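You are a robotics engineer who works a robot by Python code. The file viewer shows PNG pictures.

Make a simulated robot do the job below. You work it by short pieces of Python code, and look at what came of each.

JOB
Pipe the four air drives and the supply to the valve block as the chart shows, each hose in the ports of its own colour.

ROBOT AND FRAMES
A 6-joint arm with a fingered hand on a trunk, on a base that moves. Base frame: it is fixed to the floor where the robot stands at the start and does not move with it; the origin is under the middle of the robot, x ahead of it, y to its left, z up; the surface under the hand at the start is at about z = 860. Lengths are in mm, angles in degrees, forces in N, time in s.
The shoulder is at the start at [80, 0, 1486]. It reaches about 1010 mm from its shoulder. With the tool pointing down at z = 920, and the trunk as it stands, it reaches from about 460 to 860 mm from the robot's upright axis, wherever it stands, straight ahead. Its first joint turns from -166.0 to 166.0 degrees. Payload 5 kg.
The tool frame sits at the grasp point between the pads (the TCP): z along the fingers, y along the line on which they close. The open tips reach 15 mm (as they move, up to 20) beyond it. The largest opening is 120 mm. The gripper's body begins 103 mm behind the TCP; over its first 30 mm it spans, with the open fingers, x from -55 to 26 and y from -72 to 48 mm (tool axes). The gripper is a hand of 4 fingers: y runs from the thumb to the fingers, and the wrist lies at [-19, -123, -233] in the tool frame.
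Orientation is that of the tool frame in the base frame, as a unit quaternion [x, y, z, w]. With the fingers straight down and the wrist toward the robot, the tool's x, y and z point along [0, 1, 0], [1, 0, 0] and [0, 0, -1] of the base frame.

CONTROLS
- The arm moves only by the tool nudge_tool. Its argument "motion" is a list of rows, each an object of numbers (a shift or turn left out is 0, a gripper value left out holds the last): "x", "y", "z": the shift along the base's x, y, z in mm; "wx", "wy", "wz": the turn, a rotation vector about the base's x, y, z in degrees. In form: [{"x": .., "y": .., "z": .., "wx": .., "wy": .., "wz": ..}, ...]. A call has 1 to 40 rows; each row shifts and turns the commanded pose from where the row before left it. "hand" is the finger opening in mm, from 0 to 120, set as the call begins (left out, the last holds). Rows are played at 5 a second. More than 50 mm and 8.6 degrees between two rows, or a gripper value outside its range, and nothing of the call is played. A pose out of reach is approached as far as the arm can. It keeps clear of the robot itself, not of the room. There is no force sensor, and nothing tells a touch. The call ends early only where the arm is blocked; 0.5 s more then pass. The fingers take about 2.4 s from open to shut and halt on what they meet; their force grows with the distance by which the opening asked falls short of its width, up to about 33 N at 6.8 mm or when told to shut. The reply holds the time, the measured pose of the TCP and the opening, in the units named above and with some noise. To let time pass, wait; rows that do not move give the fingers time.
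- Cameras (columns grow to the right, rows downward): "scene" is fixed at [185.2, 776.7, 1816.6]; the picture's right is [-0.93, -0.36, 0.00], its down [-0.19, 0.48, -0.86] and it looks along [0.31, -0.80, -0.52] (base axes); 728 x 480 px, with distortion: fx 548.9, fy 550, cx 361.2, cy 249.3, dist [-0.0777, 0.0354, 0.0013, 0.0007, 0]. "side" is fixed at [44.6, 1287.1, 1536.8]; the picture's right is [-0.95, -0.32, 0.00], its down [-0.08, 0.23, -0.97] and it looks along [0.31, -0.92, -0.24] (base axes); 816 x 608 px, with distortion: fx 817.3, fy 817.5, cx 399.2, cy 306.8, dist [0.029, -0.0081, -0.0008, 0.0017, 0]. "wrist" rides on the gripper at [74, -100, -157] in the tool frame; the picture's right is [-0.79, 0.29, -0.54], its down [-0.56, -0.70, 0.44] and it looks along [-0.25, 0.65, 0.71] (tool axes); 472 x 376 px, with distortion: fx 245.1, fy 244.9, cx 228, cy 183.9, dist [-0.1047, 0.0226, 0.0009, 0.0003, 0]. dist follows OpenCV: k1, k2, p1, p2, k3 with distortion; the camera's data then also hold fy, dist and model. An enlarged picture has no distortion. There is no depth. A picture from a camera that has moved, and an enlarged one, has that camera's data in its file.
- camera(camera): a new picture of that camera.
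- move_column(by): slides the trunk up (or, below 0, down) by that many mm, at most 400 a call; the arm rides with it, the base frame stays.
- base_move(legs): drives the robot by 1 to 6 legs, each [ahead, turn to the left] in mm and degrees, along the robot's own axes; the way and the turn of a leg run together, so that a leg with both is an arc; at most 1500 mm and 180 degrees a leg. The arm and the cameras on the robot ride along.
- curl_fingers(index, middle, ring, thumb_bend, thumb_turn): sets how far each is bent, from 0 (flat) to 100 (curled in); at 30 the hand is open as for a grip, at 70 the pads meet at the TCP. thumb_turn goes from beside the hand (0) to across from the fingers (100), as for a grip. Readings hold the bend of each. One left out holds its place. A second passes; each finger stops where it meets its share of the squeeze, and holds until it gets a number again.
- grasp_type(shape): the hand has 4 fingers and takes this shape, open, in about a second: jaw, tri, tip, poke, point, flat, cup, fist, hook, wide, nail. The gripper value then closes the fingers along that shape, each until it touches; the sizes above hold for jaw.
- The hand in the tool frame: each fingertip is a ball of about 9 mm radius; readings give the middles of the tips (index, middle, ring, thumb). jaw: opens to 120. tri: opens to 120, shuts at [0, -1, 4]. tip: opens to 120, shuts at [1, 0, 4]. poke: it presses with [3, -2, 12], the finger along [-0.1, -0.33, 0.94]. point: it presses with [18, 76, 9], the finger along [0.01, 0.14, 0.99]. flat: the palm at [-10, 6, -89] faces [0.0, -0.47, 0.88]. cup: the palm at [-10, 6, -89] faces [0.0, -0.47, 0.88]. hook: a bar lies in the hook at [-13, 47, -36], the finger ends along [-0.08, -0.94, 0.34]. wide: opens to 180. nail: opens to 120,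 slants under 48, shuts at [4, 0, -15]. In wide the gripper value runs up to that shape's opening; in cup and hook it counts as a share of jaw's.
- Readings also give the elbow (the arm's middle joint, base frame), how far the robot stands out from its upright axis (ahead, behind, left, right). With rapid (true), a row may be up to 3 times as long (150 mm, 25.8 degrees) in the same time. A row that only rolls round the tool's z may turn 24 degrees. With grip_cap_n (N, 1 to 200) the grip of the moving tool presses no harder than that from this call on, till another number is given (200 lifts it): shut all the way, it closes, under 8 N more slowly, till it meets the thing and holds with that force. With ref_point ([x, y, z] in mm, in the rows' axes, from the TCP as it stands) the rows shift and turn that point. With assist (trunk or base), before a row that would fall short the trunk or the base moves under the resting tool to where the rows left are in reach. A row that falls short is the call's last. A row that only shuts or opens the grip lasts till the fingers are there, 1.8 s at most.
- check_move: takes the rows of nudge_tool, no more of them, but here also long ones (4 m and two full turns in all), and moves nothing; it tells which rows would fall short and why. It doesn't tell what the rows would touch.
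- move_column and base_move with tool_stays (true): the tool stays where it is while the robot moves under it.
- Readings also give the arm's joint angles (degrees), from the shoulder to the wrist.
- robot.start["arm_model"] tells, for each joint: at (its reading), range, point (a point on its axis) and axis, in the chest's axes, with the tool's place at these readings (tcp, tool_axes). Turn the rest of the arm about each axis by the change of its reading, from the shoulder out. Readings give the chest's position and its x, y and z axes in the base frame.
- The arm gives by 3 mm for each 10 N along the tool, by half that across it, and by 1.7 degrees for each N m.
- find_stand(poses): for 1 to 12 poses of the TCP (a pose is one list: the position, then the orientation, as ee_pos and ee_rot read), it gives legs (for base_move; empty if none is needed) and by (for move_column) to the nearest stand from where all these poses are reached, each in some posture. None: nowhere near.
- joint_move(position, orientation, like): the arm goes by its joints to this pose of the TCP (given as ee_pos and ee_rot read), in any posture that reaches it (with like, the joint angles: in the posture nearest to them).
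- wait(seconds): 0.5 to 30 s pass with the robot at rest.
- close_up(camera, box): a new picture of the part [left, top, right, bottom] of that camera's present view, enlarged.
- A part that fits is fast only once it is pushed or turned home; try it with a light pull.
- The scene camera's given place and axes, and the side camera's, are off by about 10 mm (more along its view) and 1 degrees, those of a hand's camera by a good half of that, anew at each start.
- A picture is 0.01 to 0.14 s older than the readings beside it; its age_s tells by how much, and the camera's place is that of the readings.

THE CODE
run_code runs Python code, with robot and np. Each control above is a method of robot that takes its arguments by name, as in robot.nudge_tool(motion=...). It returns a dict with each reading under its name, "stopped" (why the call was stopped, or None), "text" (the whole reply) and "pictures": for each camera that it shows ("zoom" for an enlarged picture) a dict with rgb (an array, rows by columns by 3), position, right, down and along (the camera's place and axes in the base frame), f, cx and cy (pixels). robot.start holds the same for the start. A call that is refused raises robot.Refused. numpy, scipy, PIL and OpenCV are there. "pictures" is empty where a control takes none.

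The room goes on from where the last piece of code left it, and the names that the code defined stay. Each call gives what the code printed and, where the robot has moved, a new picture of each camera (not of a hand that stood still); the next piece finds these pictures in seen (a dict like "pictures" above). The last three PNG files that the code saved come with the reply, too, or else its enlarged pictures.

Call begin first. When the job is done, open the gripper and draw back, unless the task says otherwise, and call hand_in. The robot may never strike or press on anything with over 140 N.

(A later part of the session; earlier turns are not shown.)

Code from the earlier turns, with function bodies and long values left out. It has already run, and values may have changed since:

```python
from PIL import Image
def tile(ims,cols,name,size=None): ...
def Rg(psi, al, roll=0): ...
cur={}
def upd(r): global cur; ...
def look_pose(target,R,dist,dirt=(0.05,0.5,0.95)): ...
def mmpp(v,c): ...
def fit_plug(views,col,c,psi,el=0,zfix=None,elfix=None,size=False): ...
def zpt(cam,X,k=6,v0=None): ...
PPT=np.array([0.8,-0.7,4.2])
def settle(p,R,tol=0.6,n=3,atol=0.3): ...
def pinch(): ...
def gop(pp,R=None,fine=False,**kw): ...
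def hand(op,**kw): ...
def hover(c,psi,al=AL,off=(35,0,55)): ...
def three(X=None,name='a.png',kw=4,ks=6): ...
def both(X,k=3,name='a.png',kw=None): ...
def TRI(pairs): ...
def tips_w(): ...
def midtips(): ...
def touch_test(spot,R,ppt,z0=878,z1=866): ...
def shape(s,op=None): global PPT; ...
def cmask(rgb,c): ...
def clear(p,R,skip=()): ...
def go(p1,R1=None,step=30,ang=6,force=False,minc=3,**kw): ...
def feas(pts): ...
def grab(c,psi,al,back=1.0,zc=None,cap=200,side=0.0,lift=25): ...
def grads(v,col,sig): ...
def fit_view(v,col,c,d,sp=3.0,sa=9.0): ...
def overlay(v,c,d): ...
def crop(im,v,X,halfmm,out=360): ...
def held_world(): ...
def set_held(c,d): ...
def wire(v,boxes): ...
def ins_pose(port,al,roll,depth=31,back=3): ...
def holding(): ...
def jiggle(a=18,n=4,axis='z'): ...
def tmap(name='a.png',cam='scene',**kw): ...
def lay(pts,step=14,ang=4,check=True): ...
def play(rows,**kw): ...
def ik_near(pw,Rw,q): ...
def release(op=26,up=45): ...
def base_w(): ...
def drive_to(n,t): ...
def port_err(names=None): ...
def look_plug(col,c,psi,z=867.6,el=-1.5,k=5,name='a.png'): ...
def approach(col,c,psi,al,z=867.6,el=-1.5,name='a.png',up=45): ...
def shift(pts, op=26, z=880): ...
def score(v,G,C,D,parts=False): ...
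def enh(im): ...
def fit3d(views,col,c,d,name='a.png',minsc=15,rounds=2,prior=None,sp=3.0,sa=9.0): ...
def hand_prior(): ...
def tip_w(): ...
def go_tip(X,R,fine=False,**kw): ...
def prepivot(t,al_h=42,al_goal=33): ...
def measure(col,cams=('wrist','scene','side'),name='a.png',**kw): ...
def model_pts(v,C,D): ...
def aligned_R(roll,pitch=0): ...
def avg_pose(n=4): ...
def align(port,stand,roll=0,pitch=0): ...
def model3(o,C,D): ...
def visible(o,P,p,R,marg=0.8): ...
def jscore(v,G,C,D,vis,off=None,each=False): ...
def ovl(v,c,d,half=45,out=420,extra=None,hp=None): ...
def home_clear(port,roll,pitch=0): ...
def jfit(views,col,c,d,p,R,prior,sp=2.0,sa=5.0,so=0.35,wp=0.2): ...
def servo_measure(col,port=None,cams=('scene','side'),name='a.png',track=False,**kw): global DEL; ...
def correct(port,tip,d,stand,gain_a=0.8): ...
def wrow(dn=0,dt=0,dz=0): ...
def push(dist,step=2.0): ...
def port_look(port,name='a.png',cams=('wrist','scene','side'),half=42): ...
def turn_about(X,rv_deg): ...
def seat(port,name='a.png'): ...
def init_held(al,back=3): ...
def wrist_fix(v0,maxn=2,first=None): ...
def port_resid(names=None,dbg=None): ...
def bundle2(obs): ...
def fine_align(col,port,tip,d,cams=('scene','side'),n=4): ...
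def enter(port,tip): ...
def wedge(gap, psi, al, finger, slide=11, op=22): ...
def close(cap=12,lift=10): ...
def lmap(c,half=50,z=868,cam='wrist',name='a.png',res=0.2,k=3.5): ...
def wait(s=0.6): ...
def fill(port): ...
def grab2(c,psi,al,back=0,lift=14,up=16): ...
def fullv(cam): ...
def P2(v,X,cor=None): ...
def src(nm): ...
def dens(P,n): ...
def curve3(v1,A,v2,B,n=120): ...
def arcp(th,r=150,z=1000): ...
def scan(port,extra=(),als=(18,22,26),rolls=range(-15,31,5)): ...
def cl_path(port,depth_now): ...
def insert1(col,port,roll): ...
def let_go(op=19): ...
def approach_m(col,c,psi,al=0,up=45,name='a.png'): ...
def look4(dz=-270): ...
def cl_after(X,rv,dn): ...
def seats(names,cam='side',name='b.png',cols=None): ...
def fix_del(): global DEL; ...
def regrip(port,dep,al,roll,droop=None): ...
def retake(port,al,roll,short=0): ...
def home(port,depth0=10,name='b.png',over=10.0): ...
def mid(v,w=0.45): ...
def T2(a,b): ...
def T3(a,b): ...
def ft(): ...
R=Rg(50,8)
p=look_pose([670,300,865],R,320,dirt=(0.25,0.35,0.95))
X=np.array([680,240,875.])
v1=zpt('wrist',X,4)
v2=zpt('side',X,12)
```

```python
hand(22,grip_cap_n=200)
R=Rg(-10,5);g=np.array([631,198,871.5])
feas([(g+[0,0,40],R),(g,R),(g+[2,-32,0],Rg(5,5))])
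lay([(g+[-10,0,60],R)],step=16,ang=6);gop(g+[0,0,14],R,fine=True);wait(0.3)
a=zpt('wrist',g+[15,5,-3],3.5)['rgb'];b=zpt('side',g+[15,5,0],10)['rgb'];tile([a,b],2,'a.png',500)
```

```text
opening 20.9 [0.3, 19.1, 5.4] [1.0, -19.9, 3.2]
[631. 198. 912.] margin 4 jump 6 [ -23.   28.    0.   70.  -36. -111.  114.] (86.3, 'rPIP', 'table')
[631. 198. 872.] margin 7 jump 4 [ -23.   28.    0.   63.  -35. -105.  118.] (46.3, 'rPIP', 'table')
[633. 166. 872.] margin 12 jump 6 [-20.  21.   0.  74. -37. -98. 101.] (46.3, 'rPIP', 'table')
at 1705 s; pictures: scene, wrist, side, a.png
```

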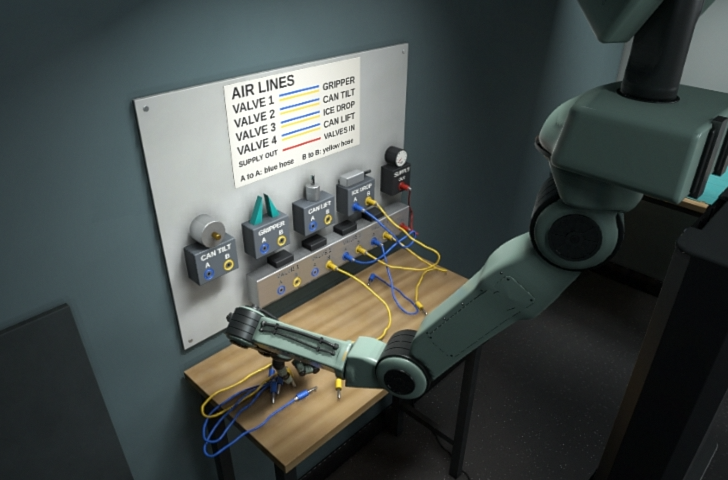

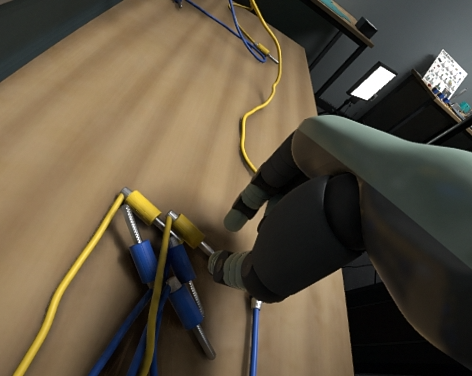

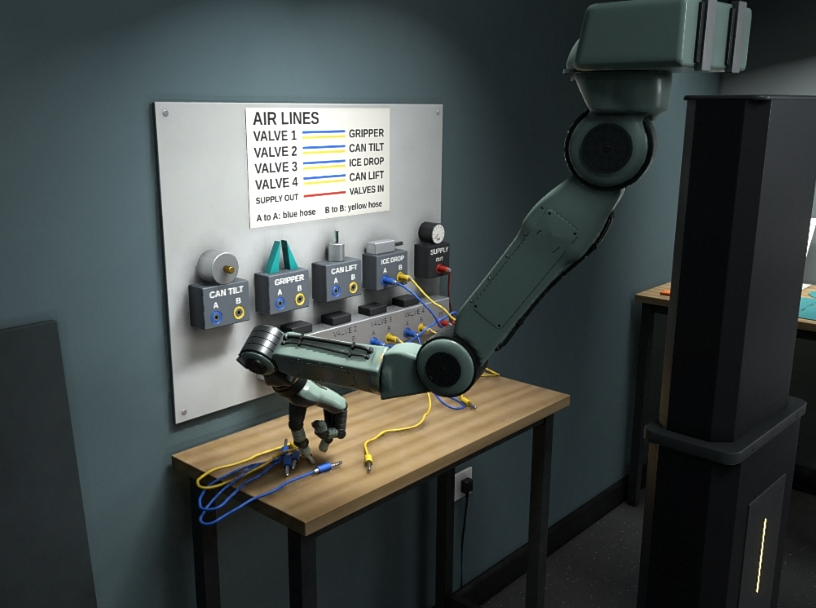

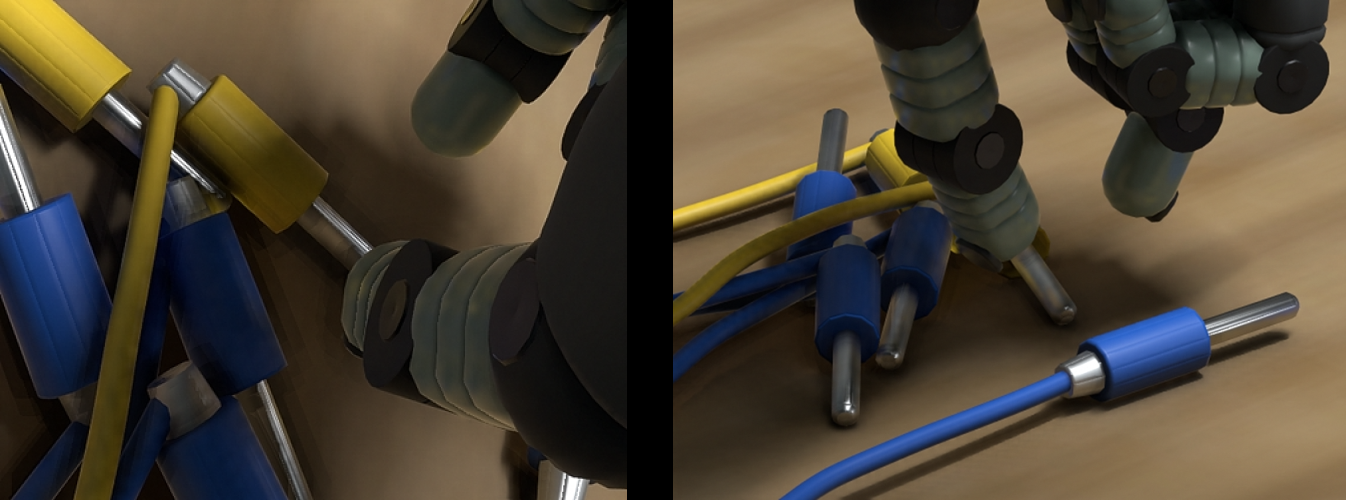

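```python
gop(g+[0,0,-1],R,fine=True,step=5)
lay([(g+[4,-12,-1],Rg(-5,5)),(np.array([643,160,870.5]),Rg(12,5))],step=4)
wait(0.5);a=zpt('wrist',[660,175,868],3)['rgb']
lay([(np.array([625,160,915.]),Rg(12,5))],step=10);wait(0.8)
im=lmap((670,190),70,res=0.2,k=2.6,name='b.png');Image.fromarray(a).save('a.png')
```

```text
at 1715 s; pictures: scene, wrist, side, b.png, a.png
```

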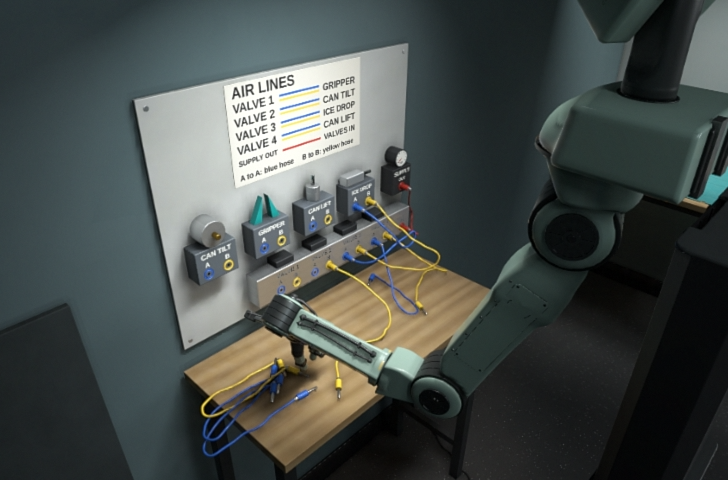

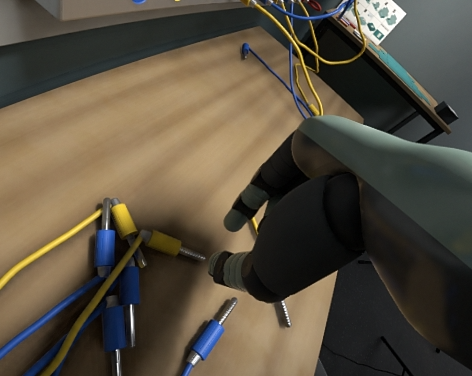

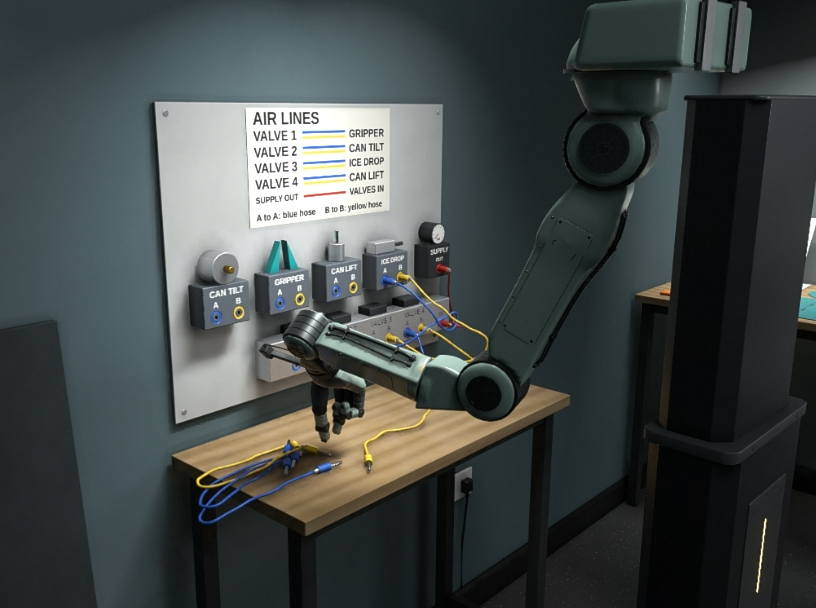

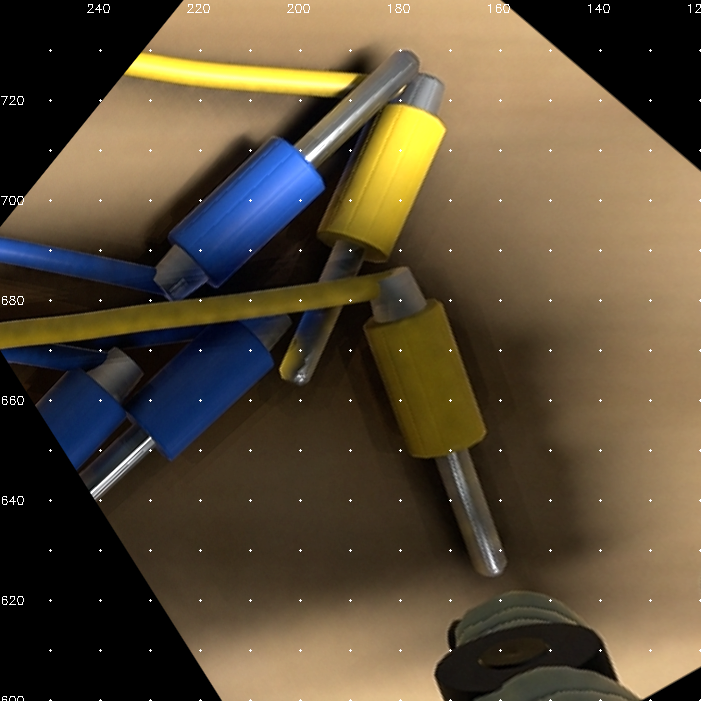

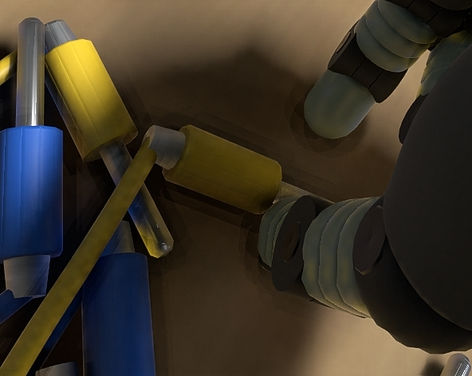

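```python
hand(20,grip_cap_n=200)
c=np.array([664.5,175,867.6]);grab(c,18,4,back=2.5,cap=12,lift=8,zc=870.8)
pts=[(np.array([668,150,881.]),Rg(45,4)),(np.array([680,105,882.]),Rg(85,4)),(np.array([700,70,882.]),Rg(115,4)),(np.array([705,65,882.]),Rg(135,4))]
feas(pts)
lay(pts[:2],step=8,ang=5);wait(0.5);print(ft())
tmap(c=(670,230),half=(260,170),res=0.5)
```

```text
opening 19.6 [0.8, 18.6, 6.0] [0.0, -20.6, 2.9]
down [ 0.4 -0.8  0.7]
closed 10.2 [1.7, 11.8, 5.5] [0.2, -15.9, 2.6]
lifted 10.1 [1.7, 11.8, 5.5] [0.2, -15.9, 2.6]
[668. 150. 881.] margin 27 jump 6 [-13.  14.   0.  86. -29. -76.  59.] (54.8, 'rPIP', 'table')
[680. 105. 882.] margin 30 jump 9 [  3.  13.   0.  87.   3. -63.   1.] (56.7, 'rPIP', 'table')
[700.  70. 882.] margin 32 jump 9 [ 13.  23.   0.  73.  27. -70. -42.] (39.4, 'rMCP', 'valve')
[705.  65. 882.] margin 38 jump 6 [ 15.  31.   0.  60.  35. -77. -64.] (28.3, 'rMCP', 'valve')
27.7
at 1731 s; pictures: scene, wrist, side, a.png
```

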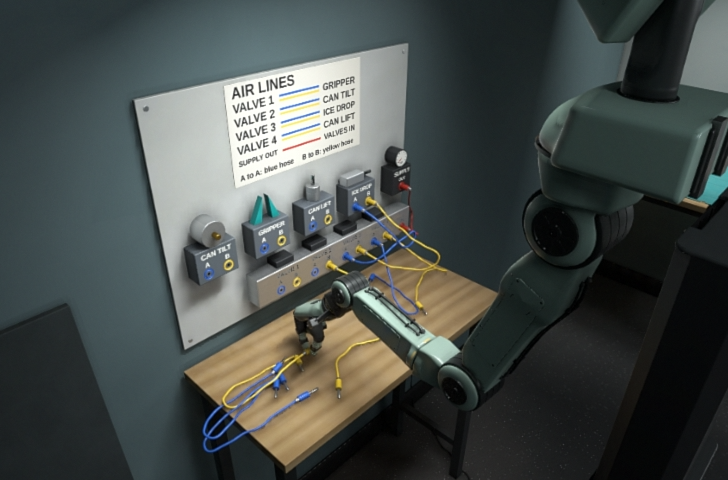

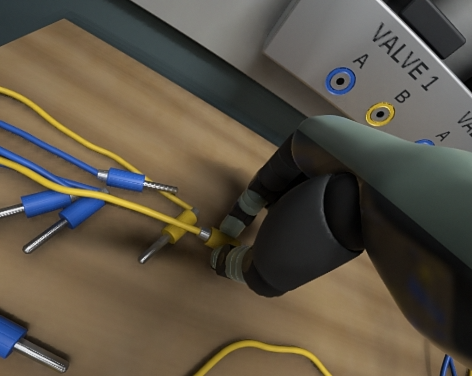

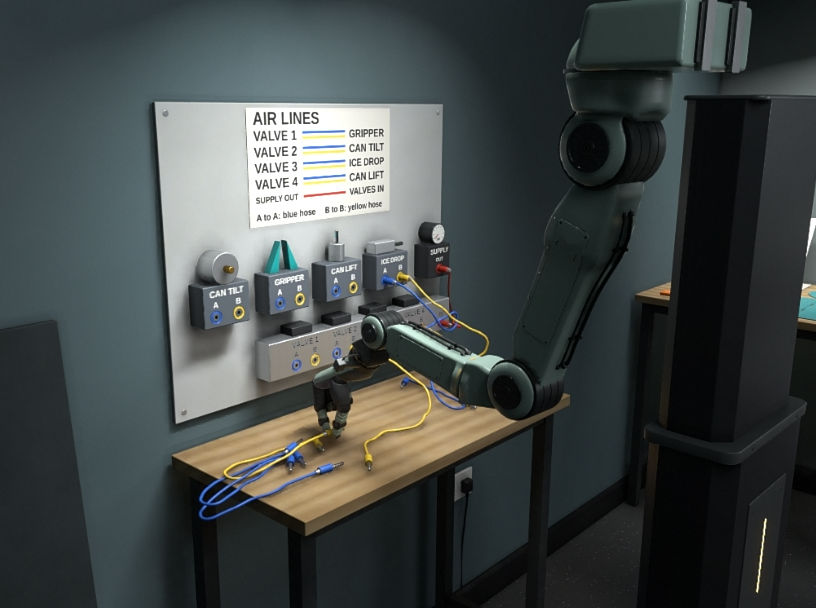

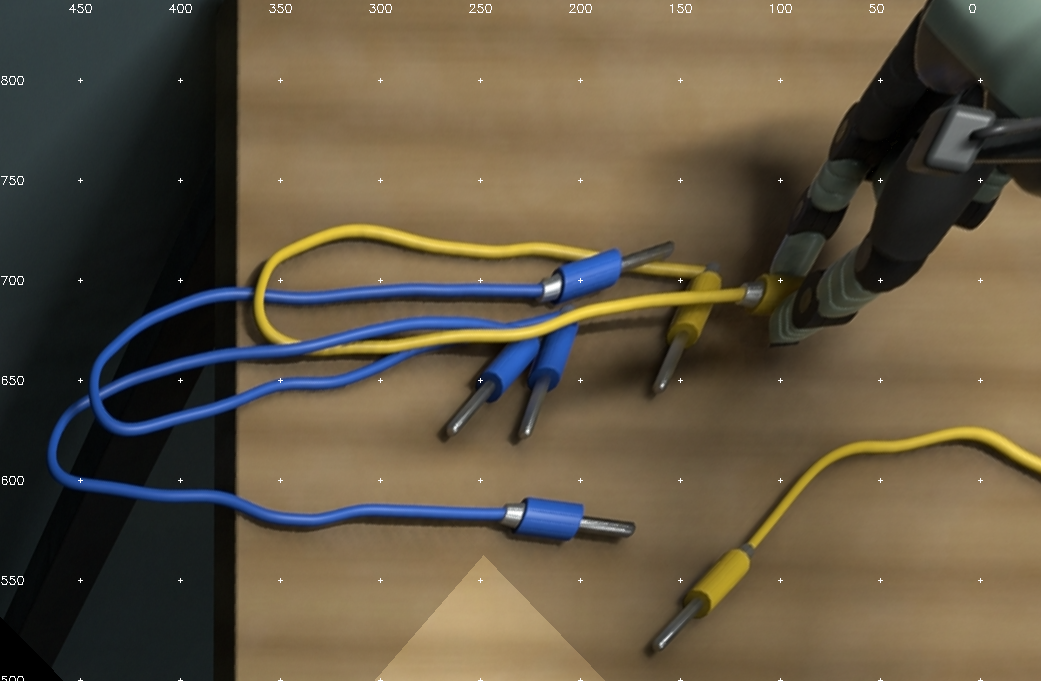

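```python
pts=[(np.array([700,78,882.]),Rg(115,4)),(np.array([720,62,882.]),Rg(142,4))]
feas(pts);lay(pts,step=8,ang=5);print(ft())
gop([720,62,872.5],step=4);hand(26,grip_cap_n=200);play([dict(z=10)]*4+[{}])
lay([(np.array([660,80,950.]),Rg(90,8))],step=16,ang=6)
tmap(c=(690,200),half=(280,170),res=0.5)
feas([(np.array([660,90,950.]),Rg(20,15)),(np.array([720,62,871.]),Rg(-38,22))])
```

```text
[700.  78. 882.] margin 32 jump 8 [ 12.  22.   0.  73.  27. -69. -41.] (39.4, 'rMCP', 'valve')
[720.  62. 882.] margin 38 jump 7 [ 15.  37.   0.  49.  37. -77. -73.] (13.0, 'rMCP', 'valve')
26.6
opening 29.9 [1.3, 25.3, 5.5] [0.3, -24.4, 3.2]
[660.  90. 950.] margin 27 jump 8 [ -9.  13.   0.  97. -33. -87.  77.] (88.2, 'iPIP', 'valve')
[720.  62. 871.] margin 19 jump 19 [-11.  48.   0.  22. -39. -88. 153.] (3.4, 'cam-11-1', 'valve')
at 1741 s; pictures: scene, wrist, side, a.png
```

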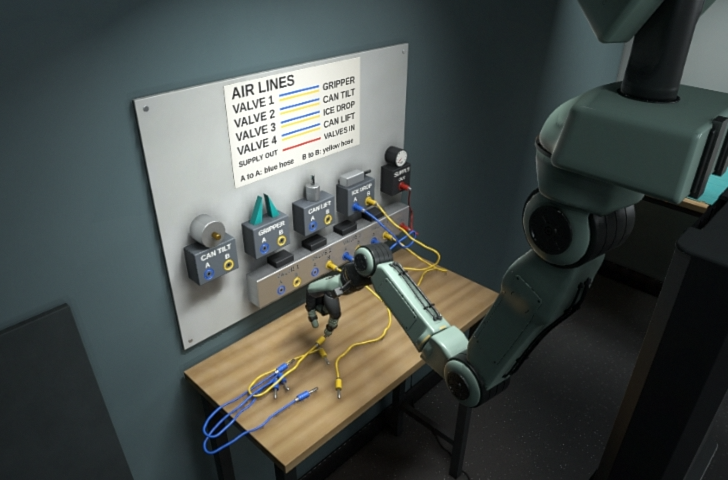

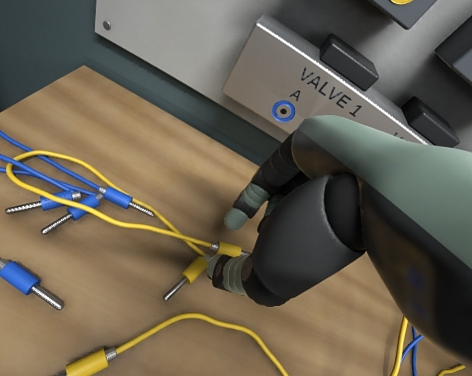

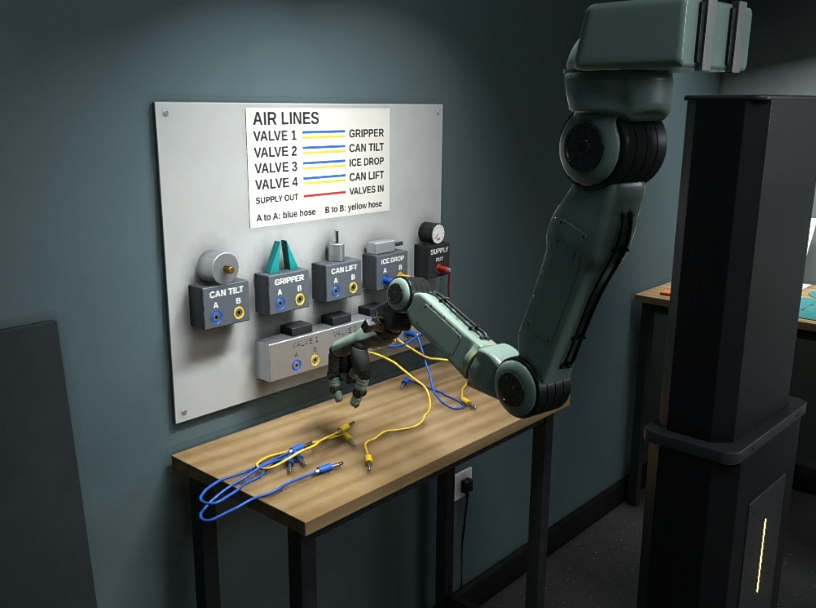

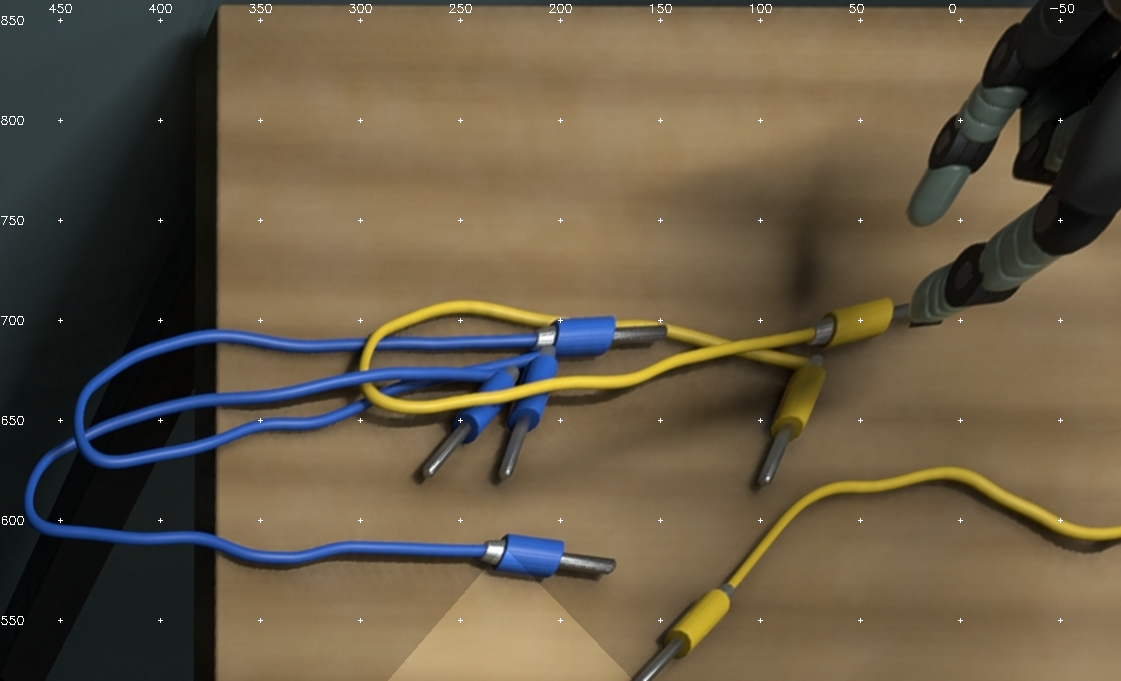

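```python
shape('nail',26)
print(cur['trunk travel left (down, up)'])
for ps,al in [(105,0),(130,-20),(150,-45)]:
    print(ps,al)
    feas([(np.array([702,48,900.]),Rg(105,0)),(np.array([670,100,1000.]),Rg((105+ps)/2,al/3)),(np.array([650,170,1150.]),Rg(ps,al*.7)),(np.array([630,200,1300.]),Rg(ps,al)),(np.array([630,200,1440.]),Rg(ps,al*1.3))])
```

```text
opening 26.5 [3.8, 22.6, -15.3] [3.4, -23.4, -16.0]
[-760.0, 80.0]
105 0
[702.  48. 900.] margin 33 jump 8 [ 12.  20.   0.  77.  19. -65. -32.] (44.5, 'rMCP', 'valve')
[ 670.  100. 1000.] margin 33 jump 6 [  7.  17.   0.  99.  14. -82. -21.] (52.5, 'rMCP', 'valve')
[ 650.  170. 1150.] margin 10 jump 4 [  -2.   25.    0.  116.    9. -105.  -10.] (81.3, 'rMCP', 'grip')
[ 630.  200. 1300.] margin -12 jump 4 [  -6.   41.    0.  122.    8. -127.   -4.] (97.3, 'iPIP', 'shaft')
[ 630.  200. 1440.] margin -25 jump 4 [  -6.   61.    0.  116.   10. -140.   -1.] (154.3, 'iPIP', 'tilttop')
130 -20
[702.  48. 900.] margin 33 jump 8 [ 12.  20.   0.  77.  19. -65. -32.] (44.5, 'rMCP', 'valve')
[ 670.  100. 1000.] margin 33 jump 6 [  7.  17.   0.  99.  16. -82. -35.] (51.7, 'rMCP', 'valve')
[ 650.  170. 1150.] margin 12 jump 4 [  -1.   25.    0.  116.   14. -103.  -37.] (80.0, 'rMCP', 'grip')
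[ 630.  200. 1300.] margin -8 jump 3 [  -8.   40.    0.  125.    7. -123.  -34.] (104.1, 'iPIP', 'shaft')
[ 630.  200. 1440.] margin -21 jump 4 [ -10.   59.    0.  121.    1. -136.  -39.] (164.4, 'rPIP', 'tilttop')
150 -45
[702.  48. 900.] margin 33 jump 8 [ 12.  20.   0.  77.  19. -65. -32.] (44.5, 'rMCP', 'valve')
[ 670.  100. 1000.] margin 34 jump 5 [  6.  16.   0. 100.  17. -80. -48.] (50.5, 'rMCP', 'valve')
[ 650.  170. 1150.] margin 19 jump 4 [ -1.  20.   0. 121.  19. -96. -62.] (88.6, 'rPIP', 'valve')
[ 630.  200. 1300.] margin 5 jump 3 [  -9.   31.    0.  134.    8. -110.  -62.] (110.4, 'rPIP', 'shaft')
[ 630.  200. 1440.] margin -4 jump 3 [ -13.   47.    0.  137.    0. -119.  -70.] (183.4, 'iPIP', 'shaft')
at 1745 s; pictures: scene, wrist, side
```

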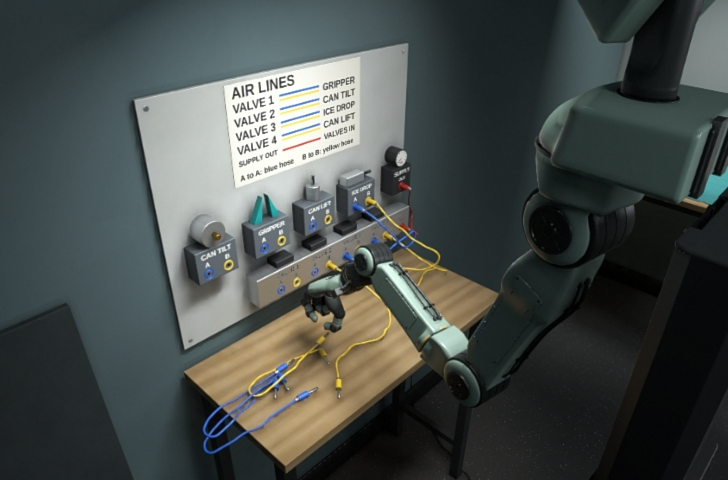

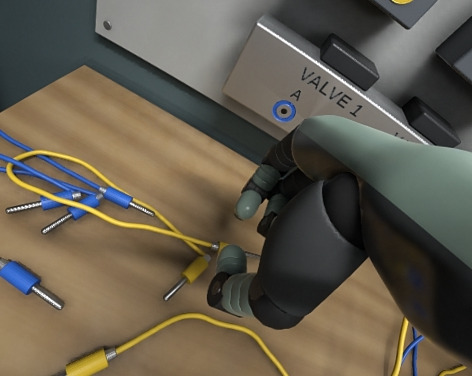

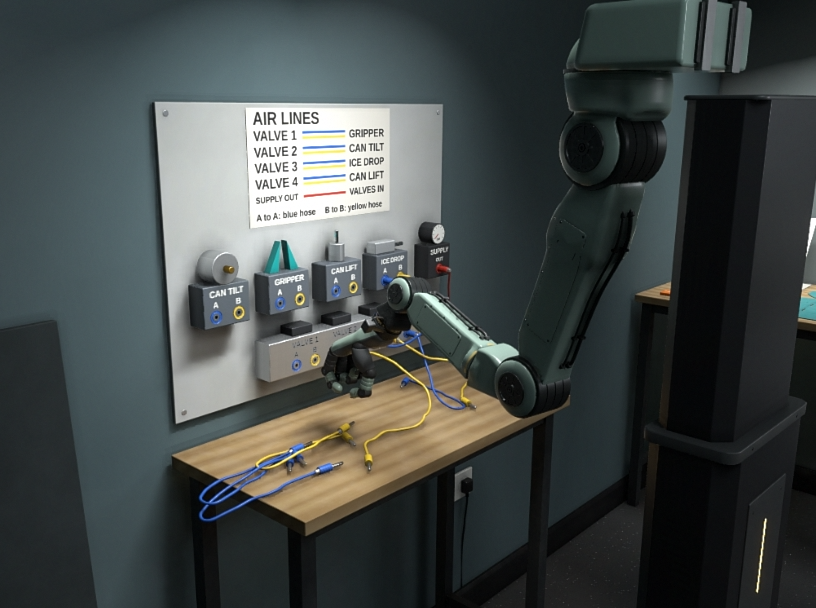

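```python
upd(robot.move_column(by=70,tool_stays=True))
c,psi=approach_m('y',[702,48],285,0)
im=lmap((690,70),70,res=0.2,k=2.4,name='b.png')
```

```text
plug [696.5  52.6 867.6 283.9  -1.4] err 0.27
at 1749 s; pictures: scene, wrist, side, a.png, b.png
```

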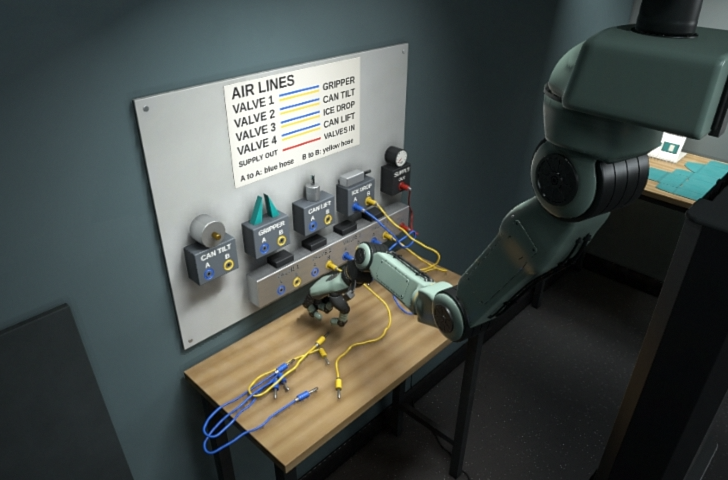

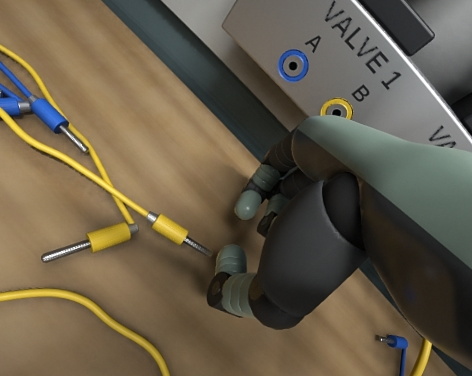

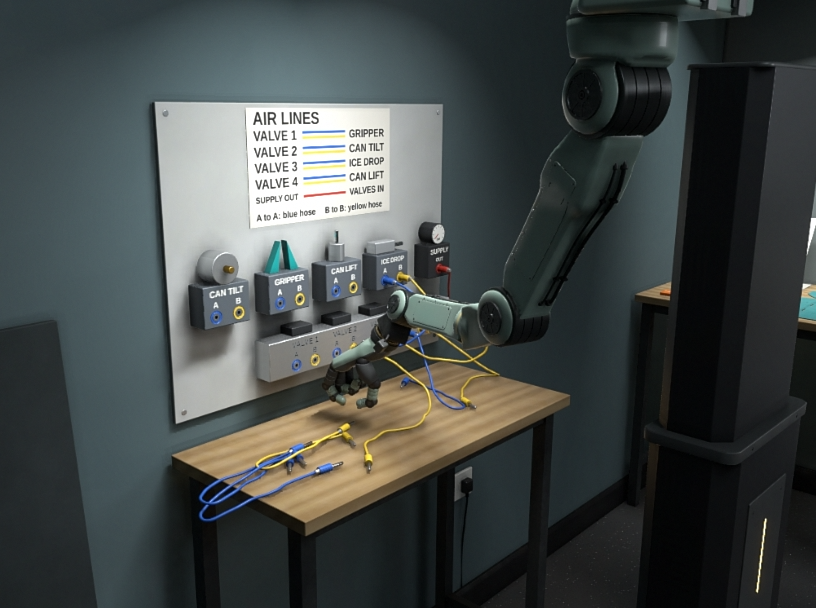

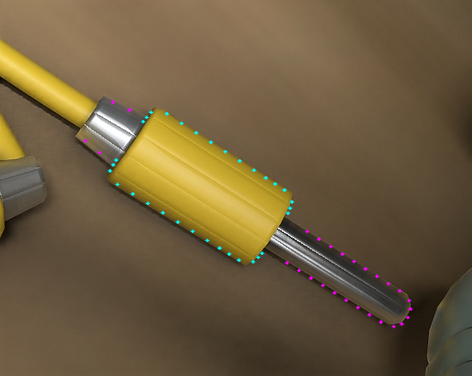

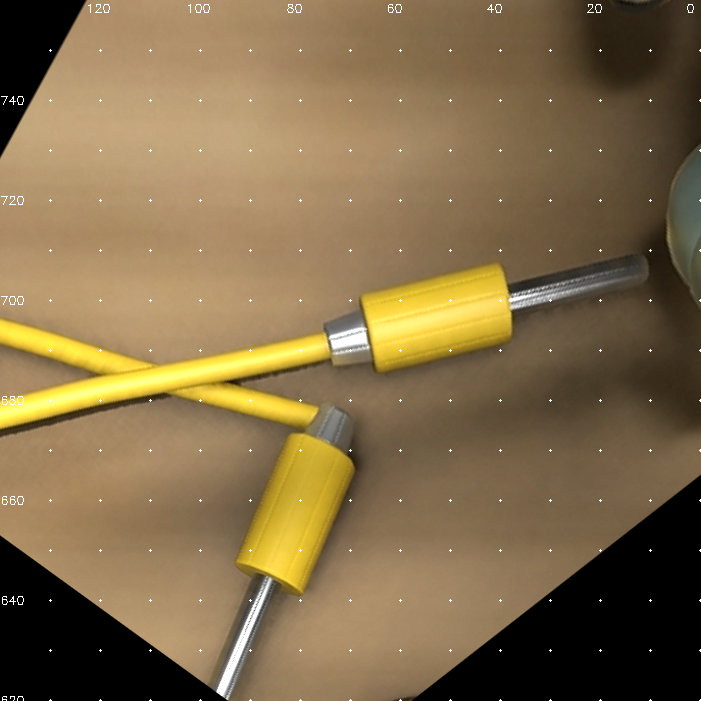

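```python
grab2(c,psi-180,0,back=1,lift=16,up=22)
pts=[(np.array([670,70,950.]),Rg(110,-8)),(np.array([640,110,1030.]),Rg(130,-22))]
feas(pts)
if cur['opening']>3:
    lay(pts,step=9);wait(0.5);print(cur['opening'])
vs=both(np.array([670,230,900.]),4.2,'a.png')
```

```text
down [ 0.2  0.6 -0.6]
closed 8.3 [5.2, 10.6, -15.9] [1.8, -15.0, -17.5]
lifted 7.7
[670.  70. 950.] margin 31 jump 8 [  8.  13.   0.  84.  13. -62. -35.] (58.6, 'rMCP', 'valve')
[ 640.  110. 1030.] margin 26 jump 4 [  4.   8.   0. 104.  13. -71. -52.] (85.0, 'rMCP', 'valve')
7.9
at 1764 s; pictures: scene, wrist, side, a.png
```

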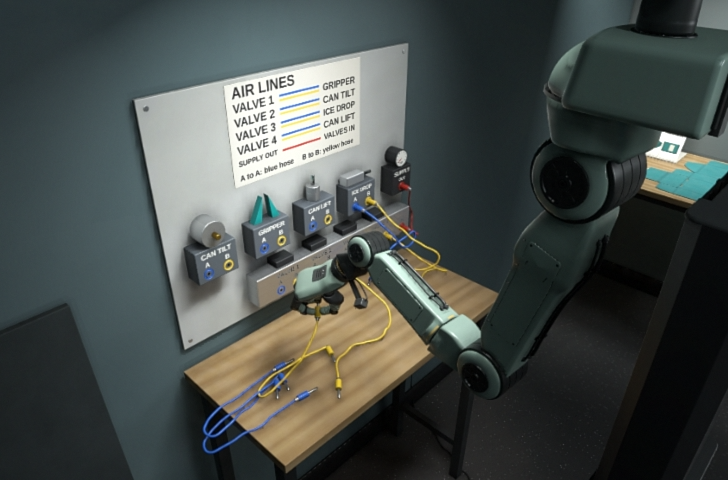

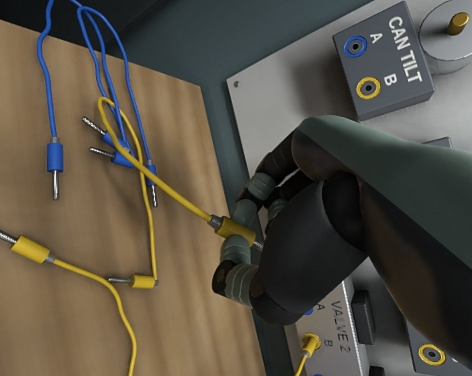

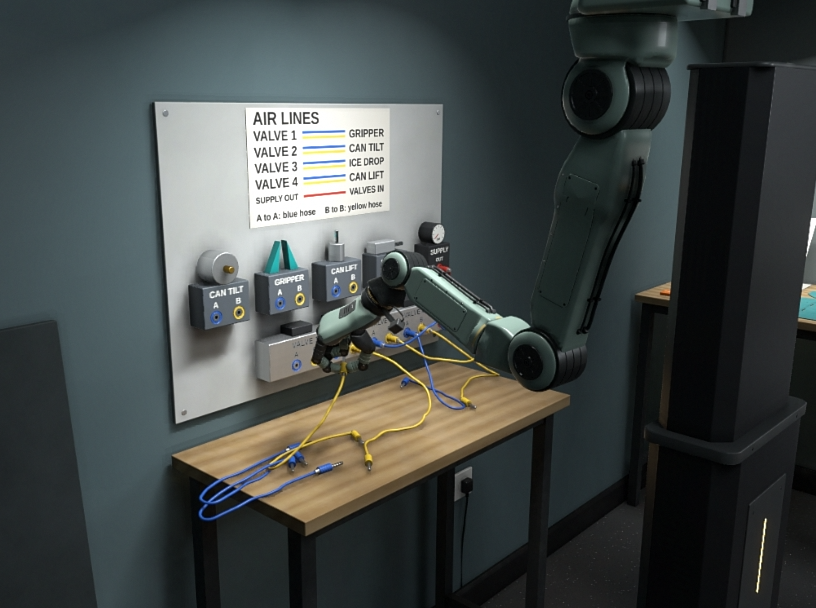

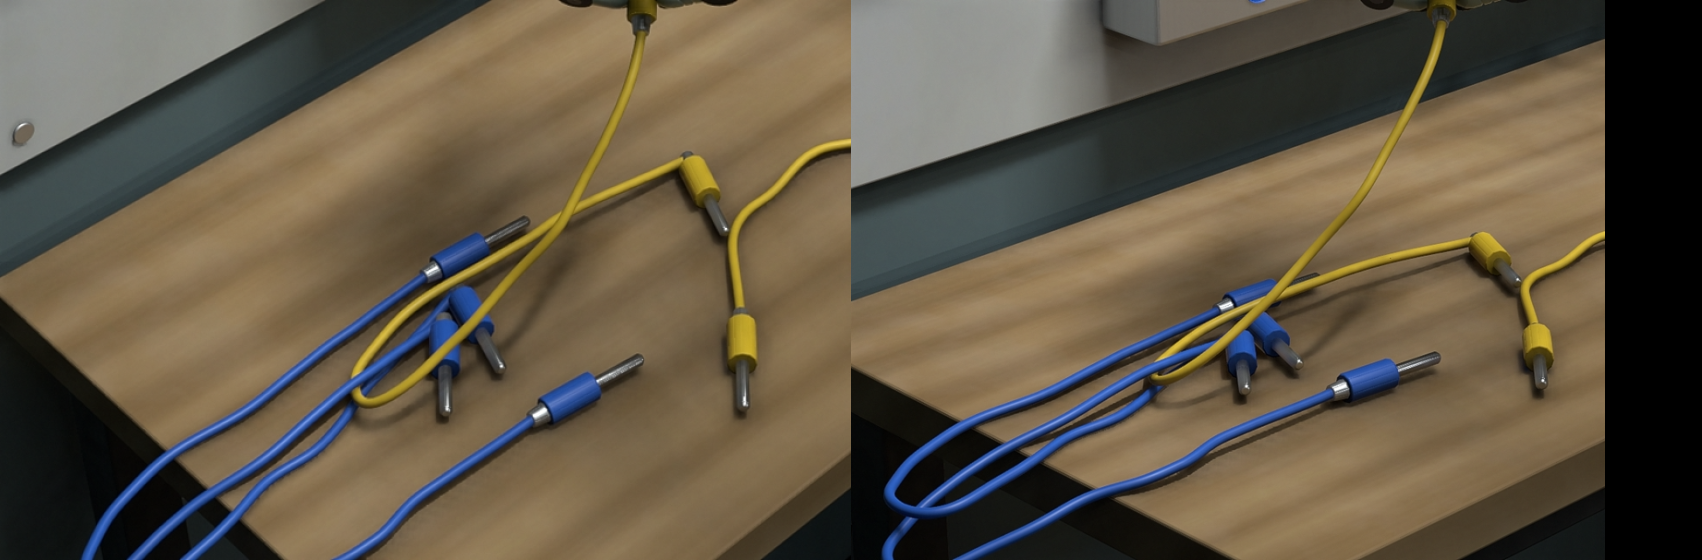

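```python
ims=[]
for pt in [(np.array([665,95,1075.]),Rg(130,-26)),(np.array([690,70,1110.]),Rg(130,-28))]:
    feas([pt]);lay([pt],step=7);wait(0.7)
    ims.append(zpt('side',np.array([670,200,910.]),5)['rgb'])
tile(ims,2,'a.png',560)
```

```text
[ 665.   95. 1075.] margin 28 jump 2 [  4.  12.   0. 105.  11. -74. -53.] (94.2, 'rPIP', 'grip')
[ 690.   70. 1110.] margin 32 jump 2 [  6.  16.   0. 105.  12. -77. -55.] (70.2, 'rPIP', 'grip')
at 1769 s; pictures: scene, wrist, side, a.png
```

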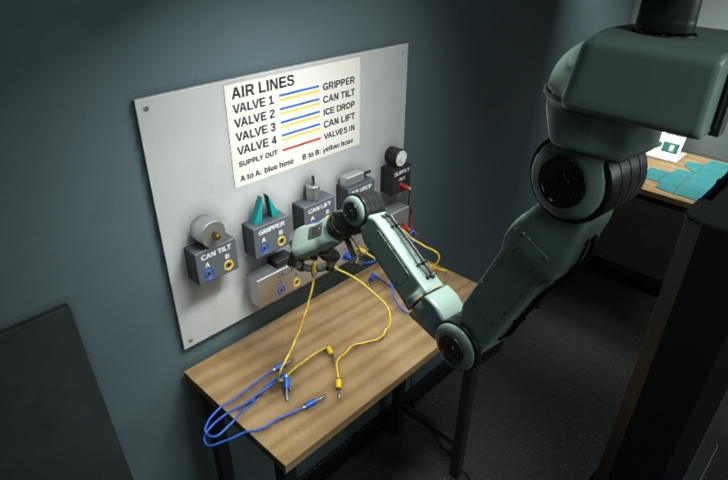

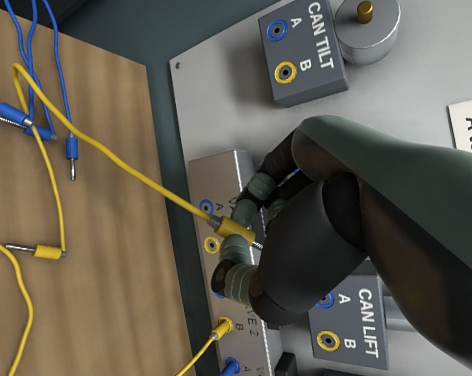

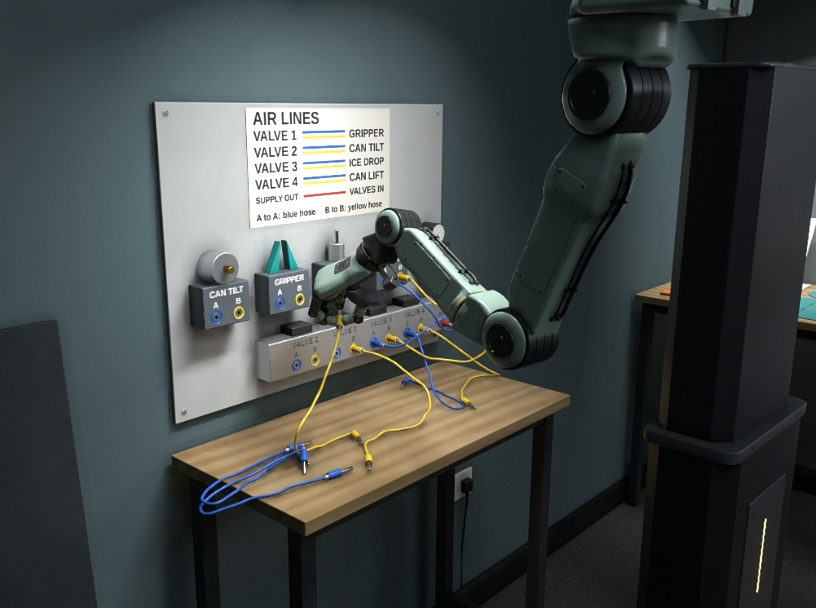

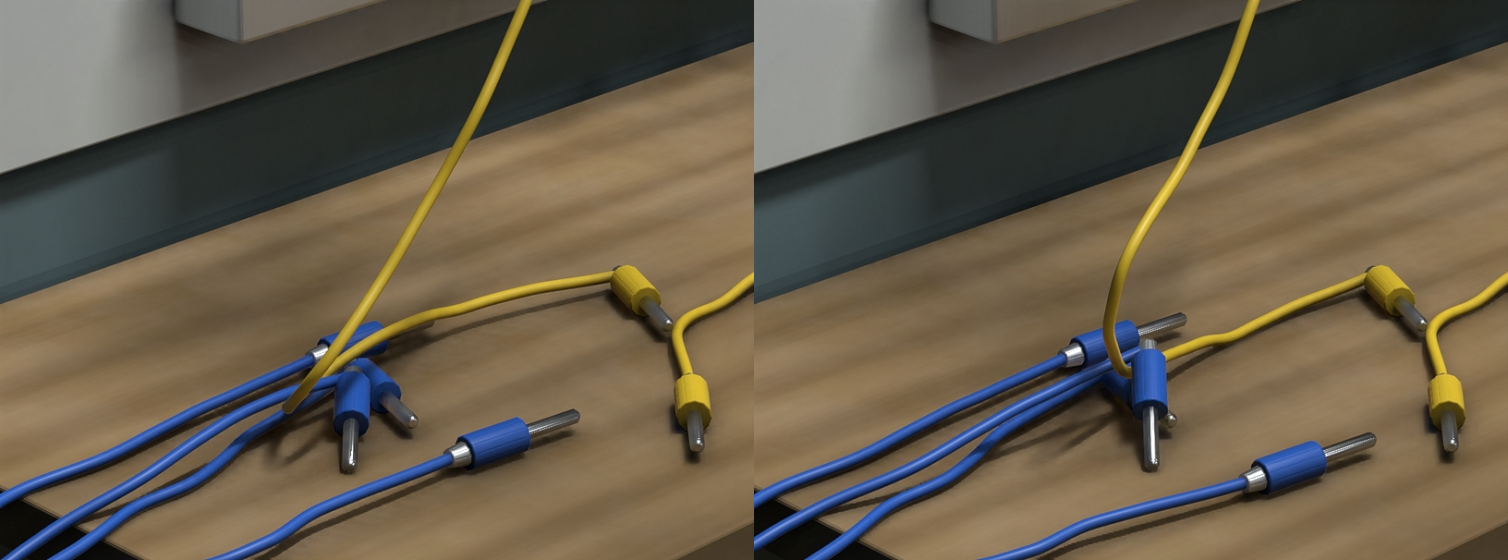

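```python
ims=[]
pts=[(np.array([665,150,1180.]),Rg(145,-40)),(np.array([650,170,1260.]),Rg(150,-52))]
feas(pts+[(np.array([640,170,1440.]),Rg(150,-70))])
for pt in pts:
    lay([pt],step=8);wait(0.7);print(cur['opening'])
    ims.append(zpt('side',np.array([670,190,940.]),4.5)['rgb'])
tile(ims,2,'a.png',560)
```

```text
[ 665.  150. 1180.] margin 28 jump 4 [ -2.  13.   0. 119.  11. -80. -65.] (79.4, 'rPIP', 'grip')
[ 650.  170. 1260.] margin 18 jump 4 [ -6.  13.   0. 129.   8. -83. -71.] (111.7, 'rPIP', 'shaft')
[ 640.  170. 1440.] margin 6 jump 3 [-10.  28.   0. 141.   1. -95. -78.] (146.6, 'iPIP', 'shaft')
7.4
7.8
at 1777 s; pictures: scene, wrist, side, a.png
```

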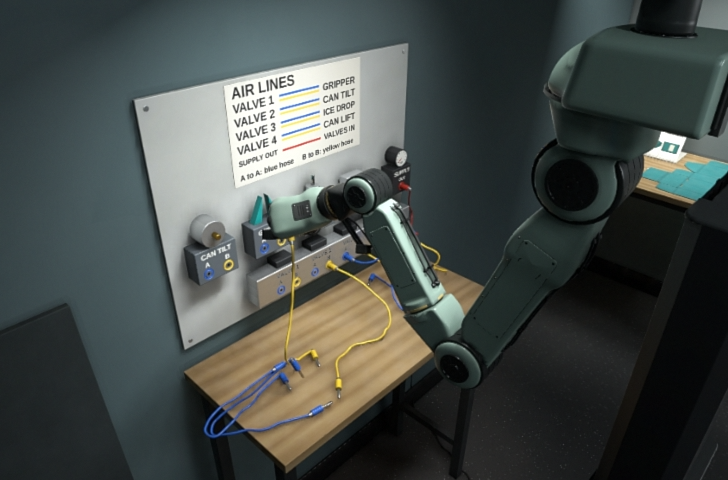

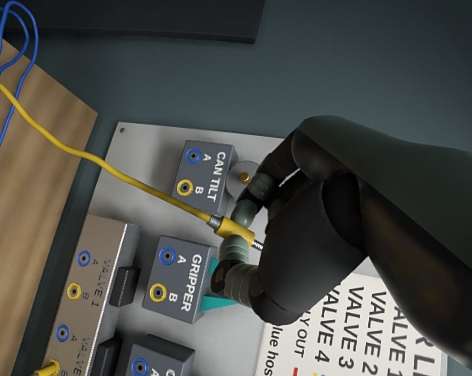

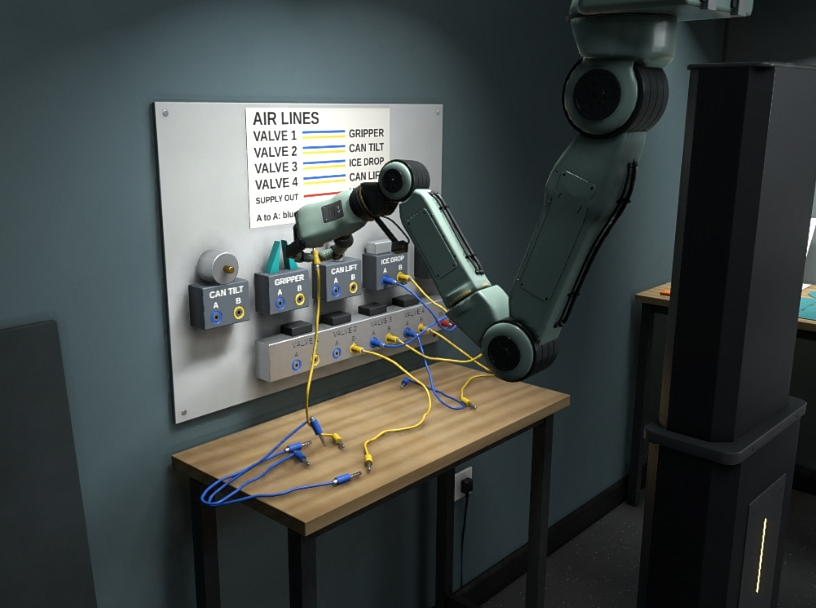

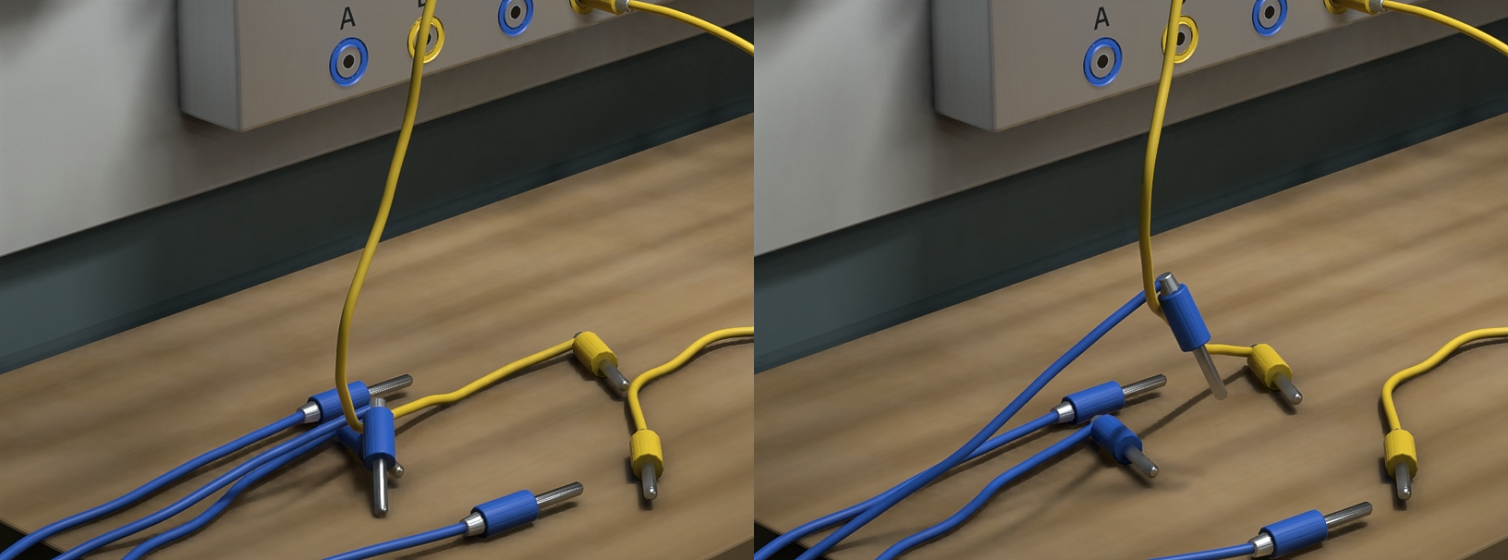

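```python
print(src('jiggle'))
ims=[]
lay([(np.array([705,130,1275.]),Rg(150,-54))],step=8);jiggle(10,3);wait(0.7)
ims.append(zpt('side',np.array([670,170,930.]),5)['rgb']);ims.append(zpt('scene',np.array([670,170,930.]),5)['rgb'])
tile(ims,2,'a.png',560)
```

```text
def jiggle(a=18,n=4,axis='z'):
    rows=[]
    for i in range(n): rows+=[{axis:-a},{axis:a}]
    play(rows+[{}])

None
at 1782 s; pictures: scene, wrist, side, a.png
```

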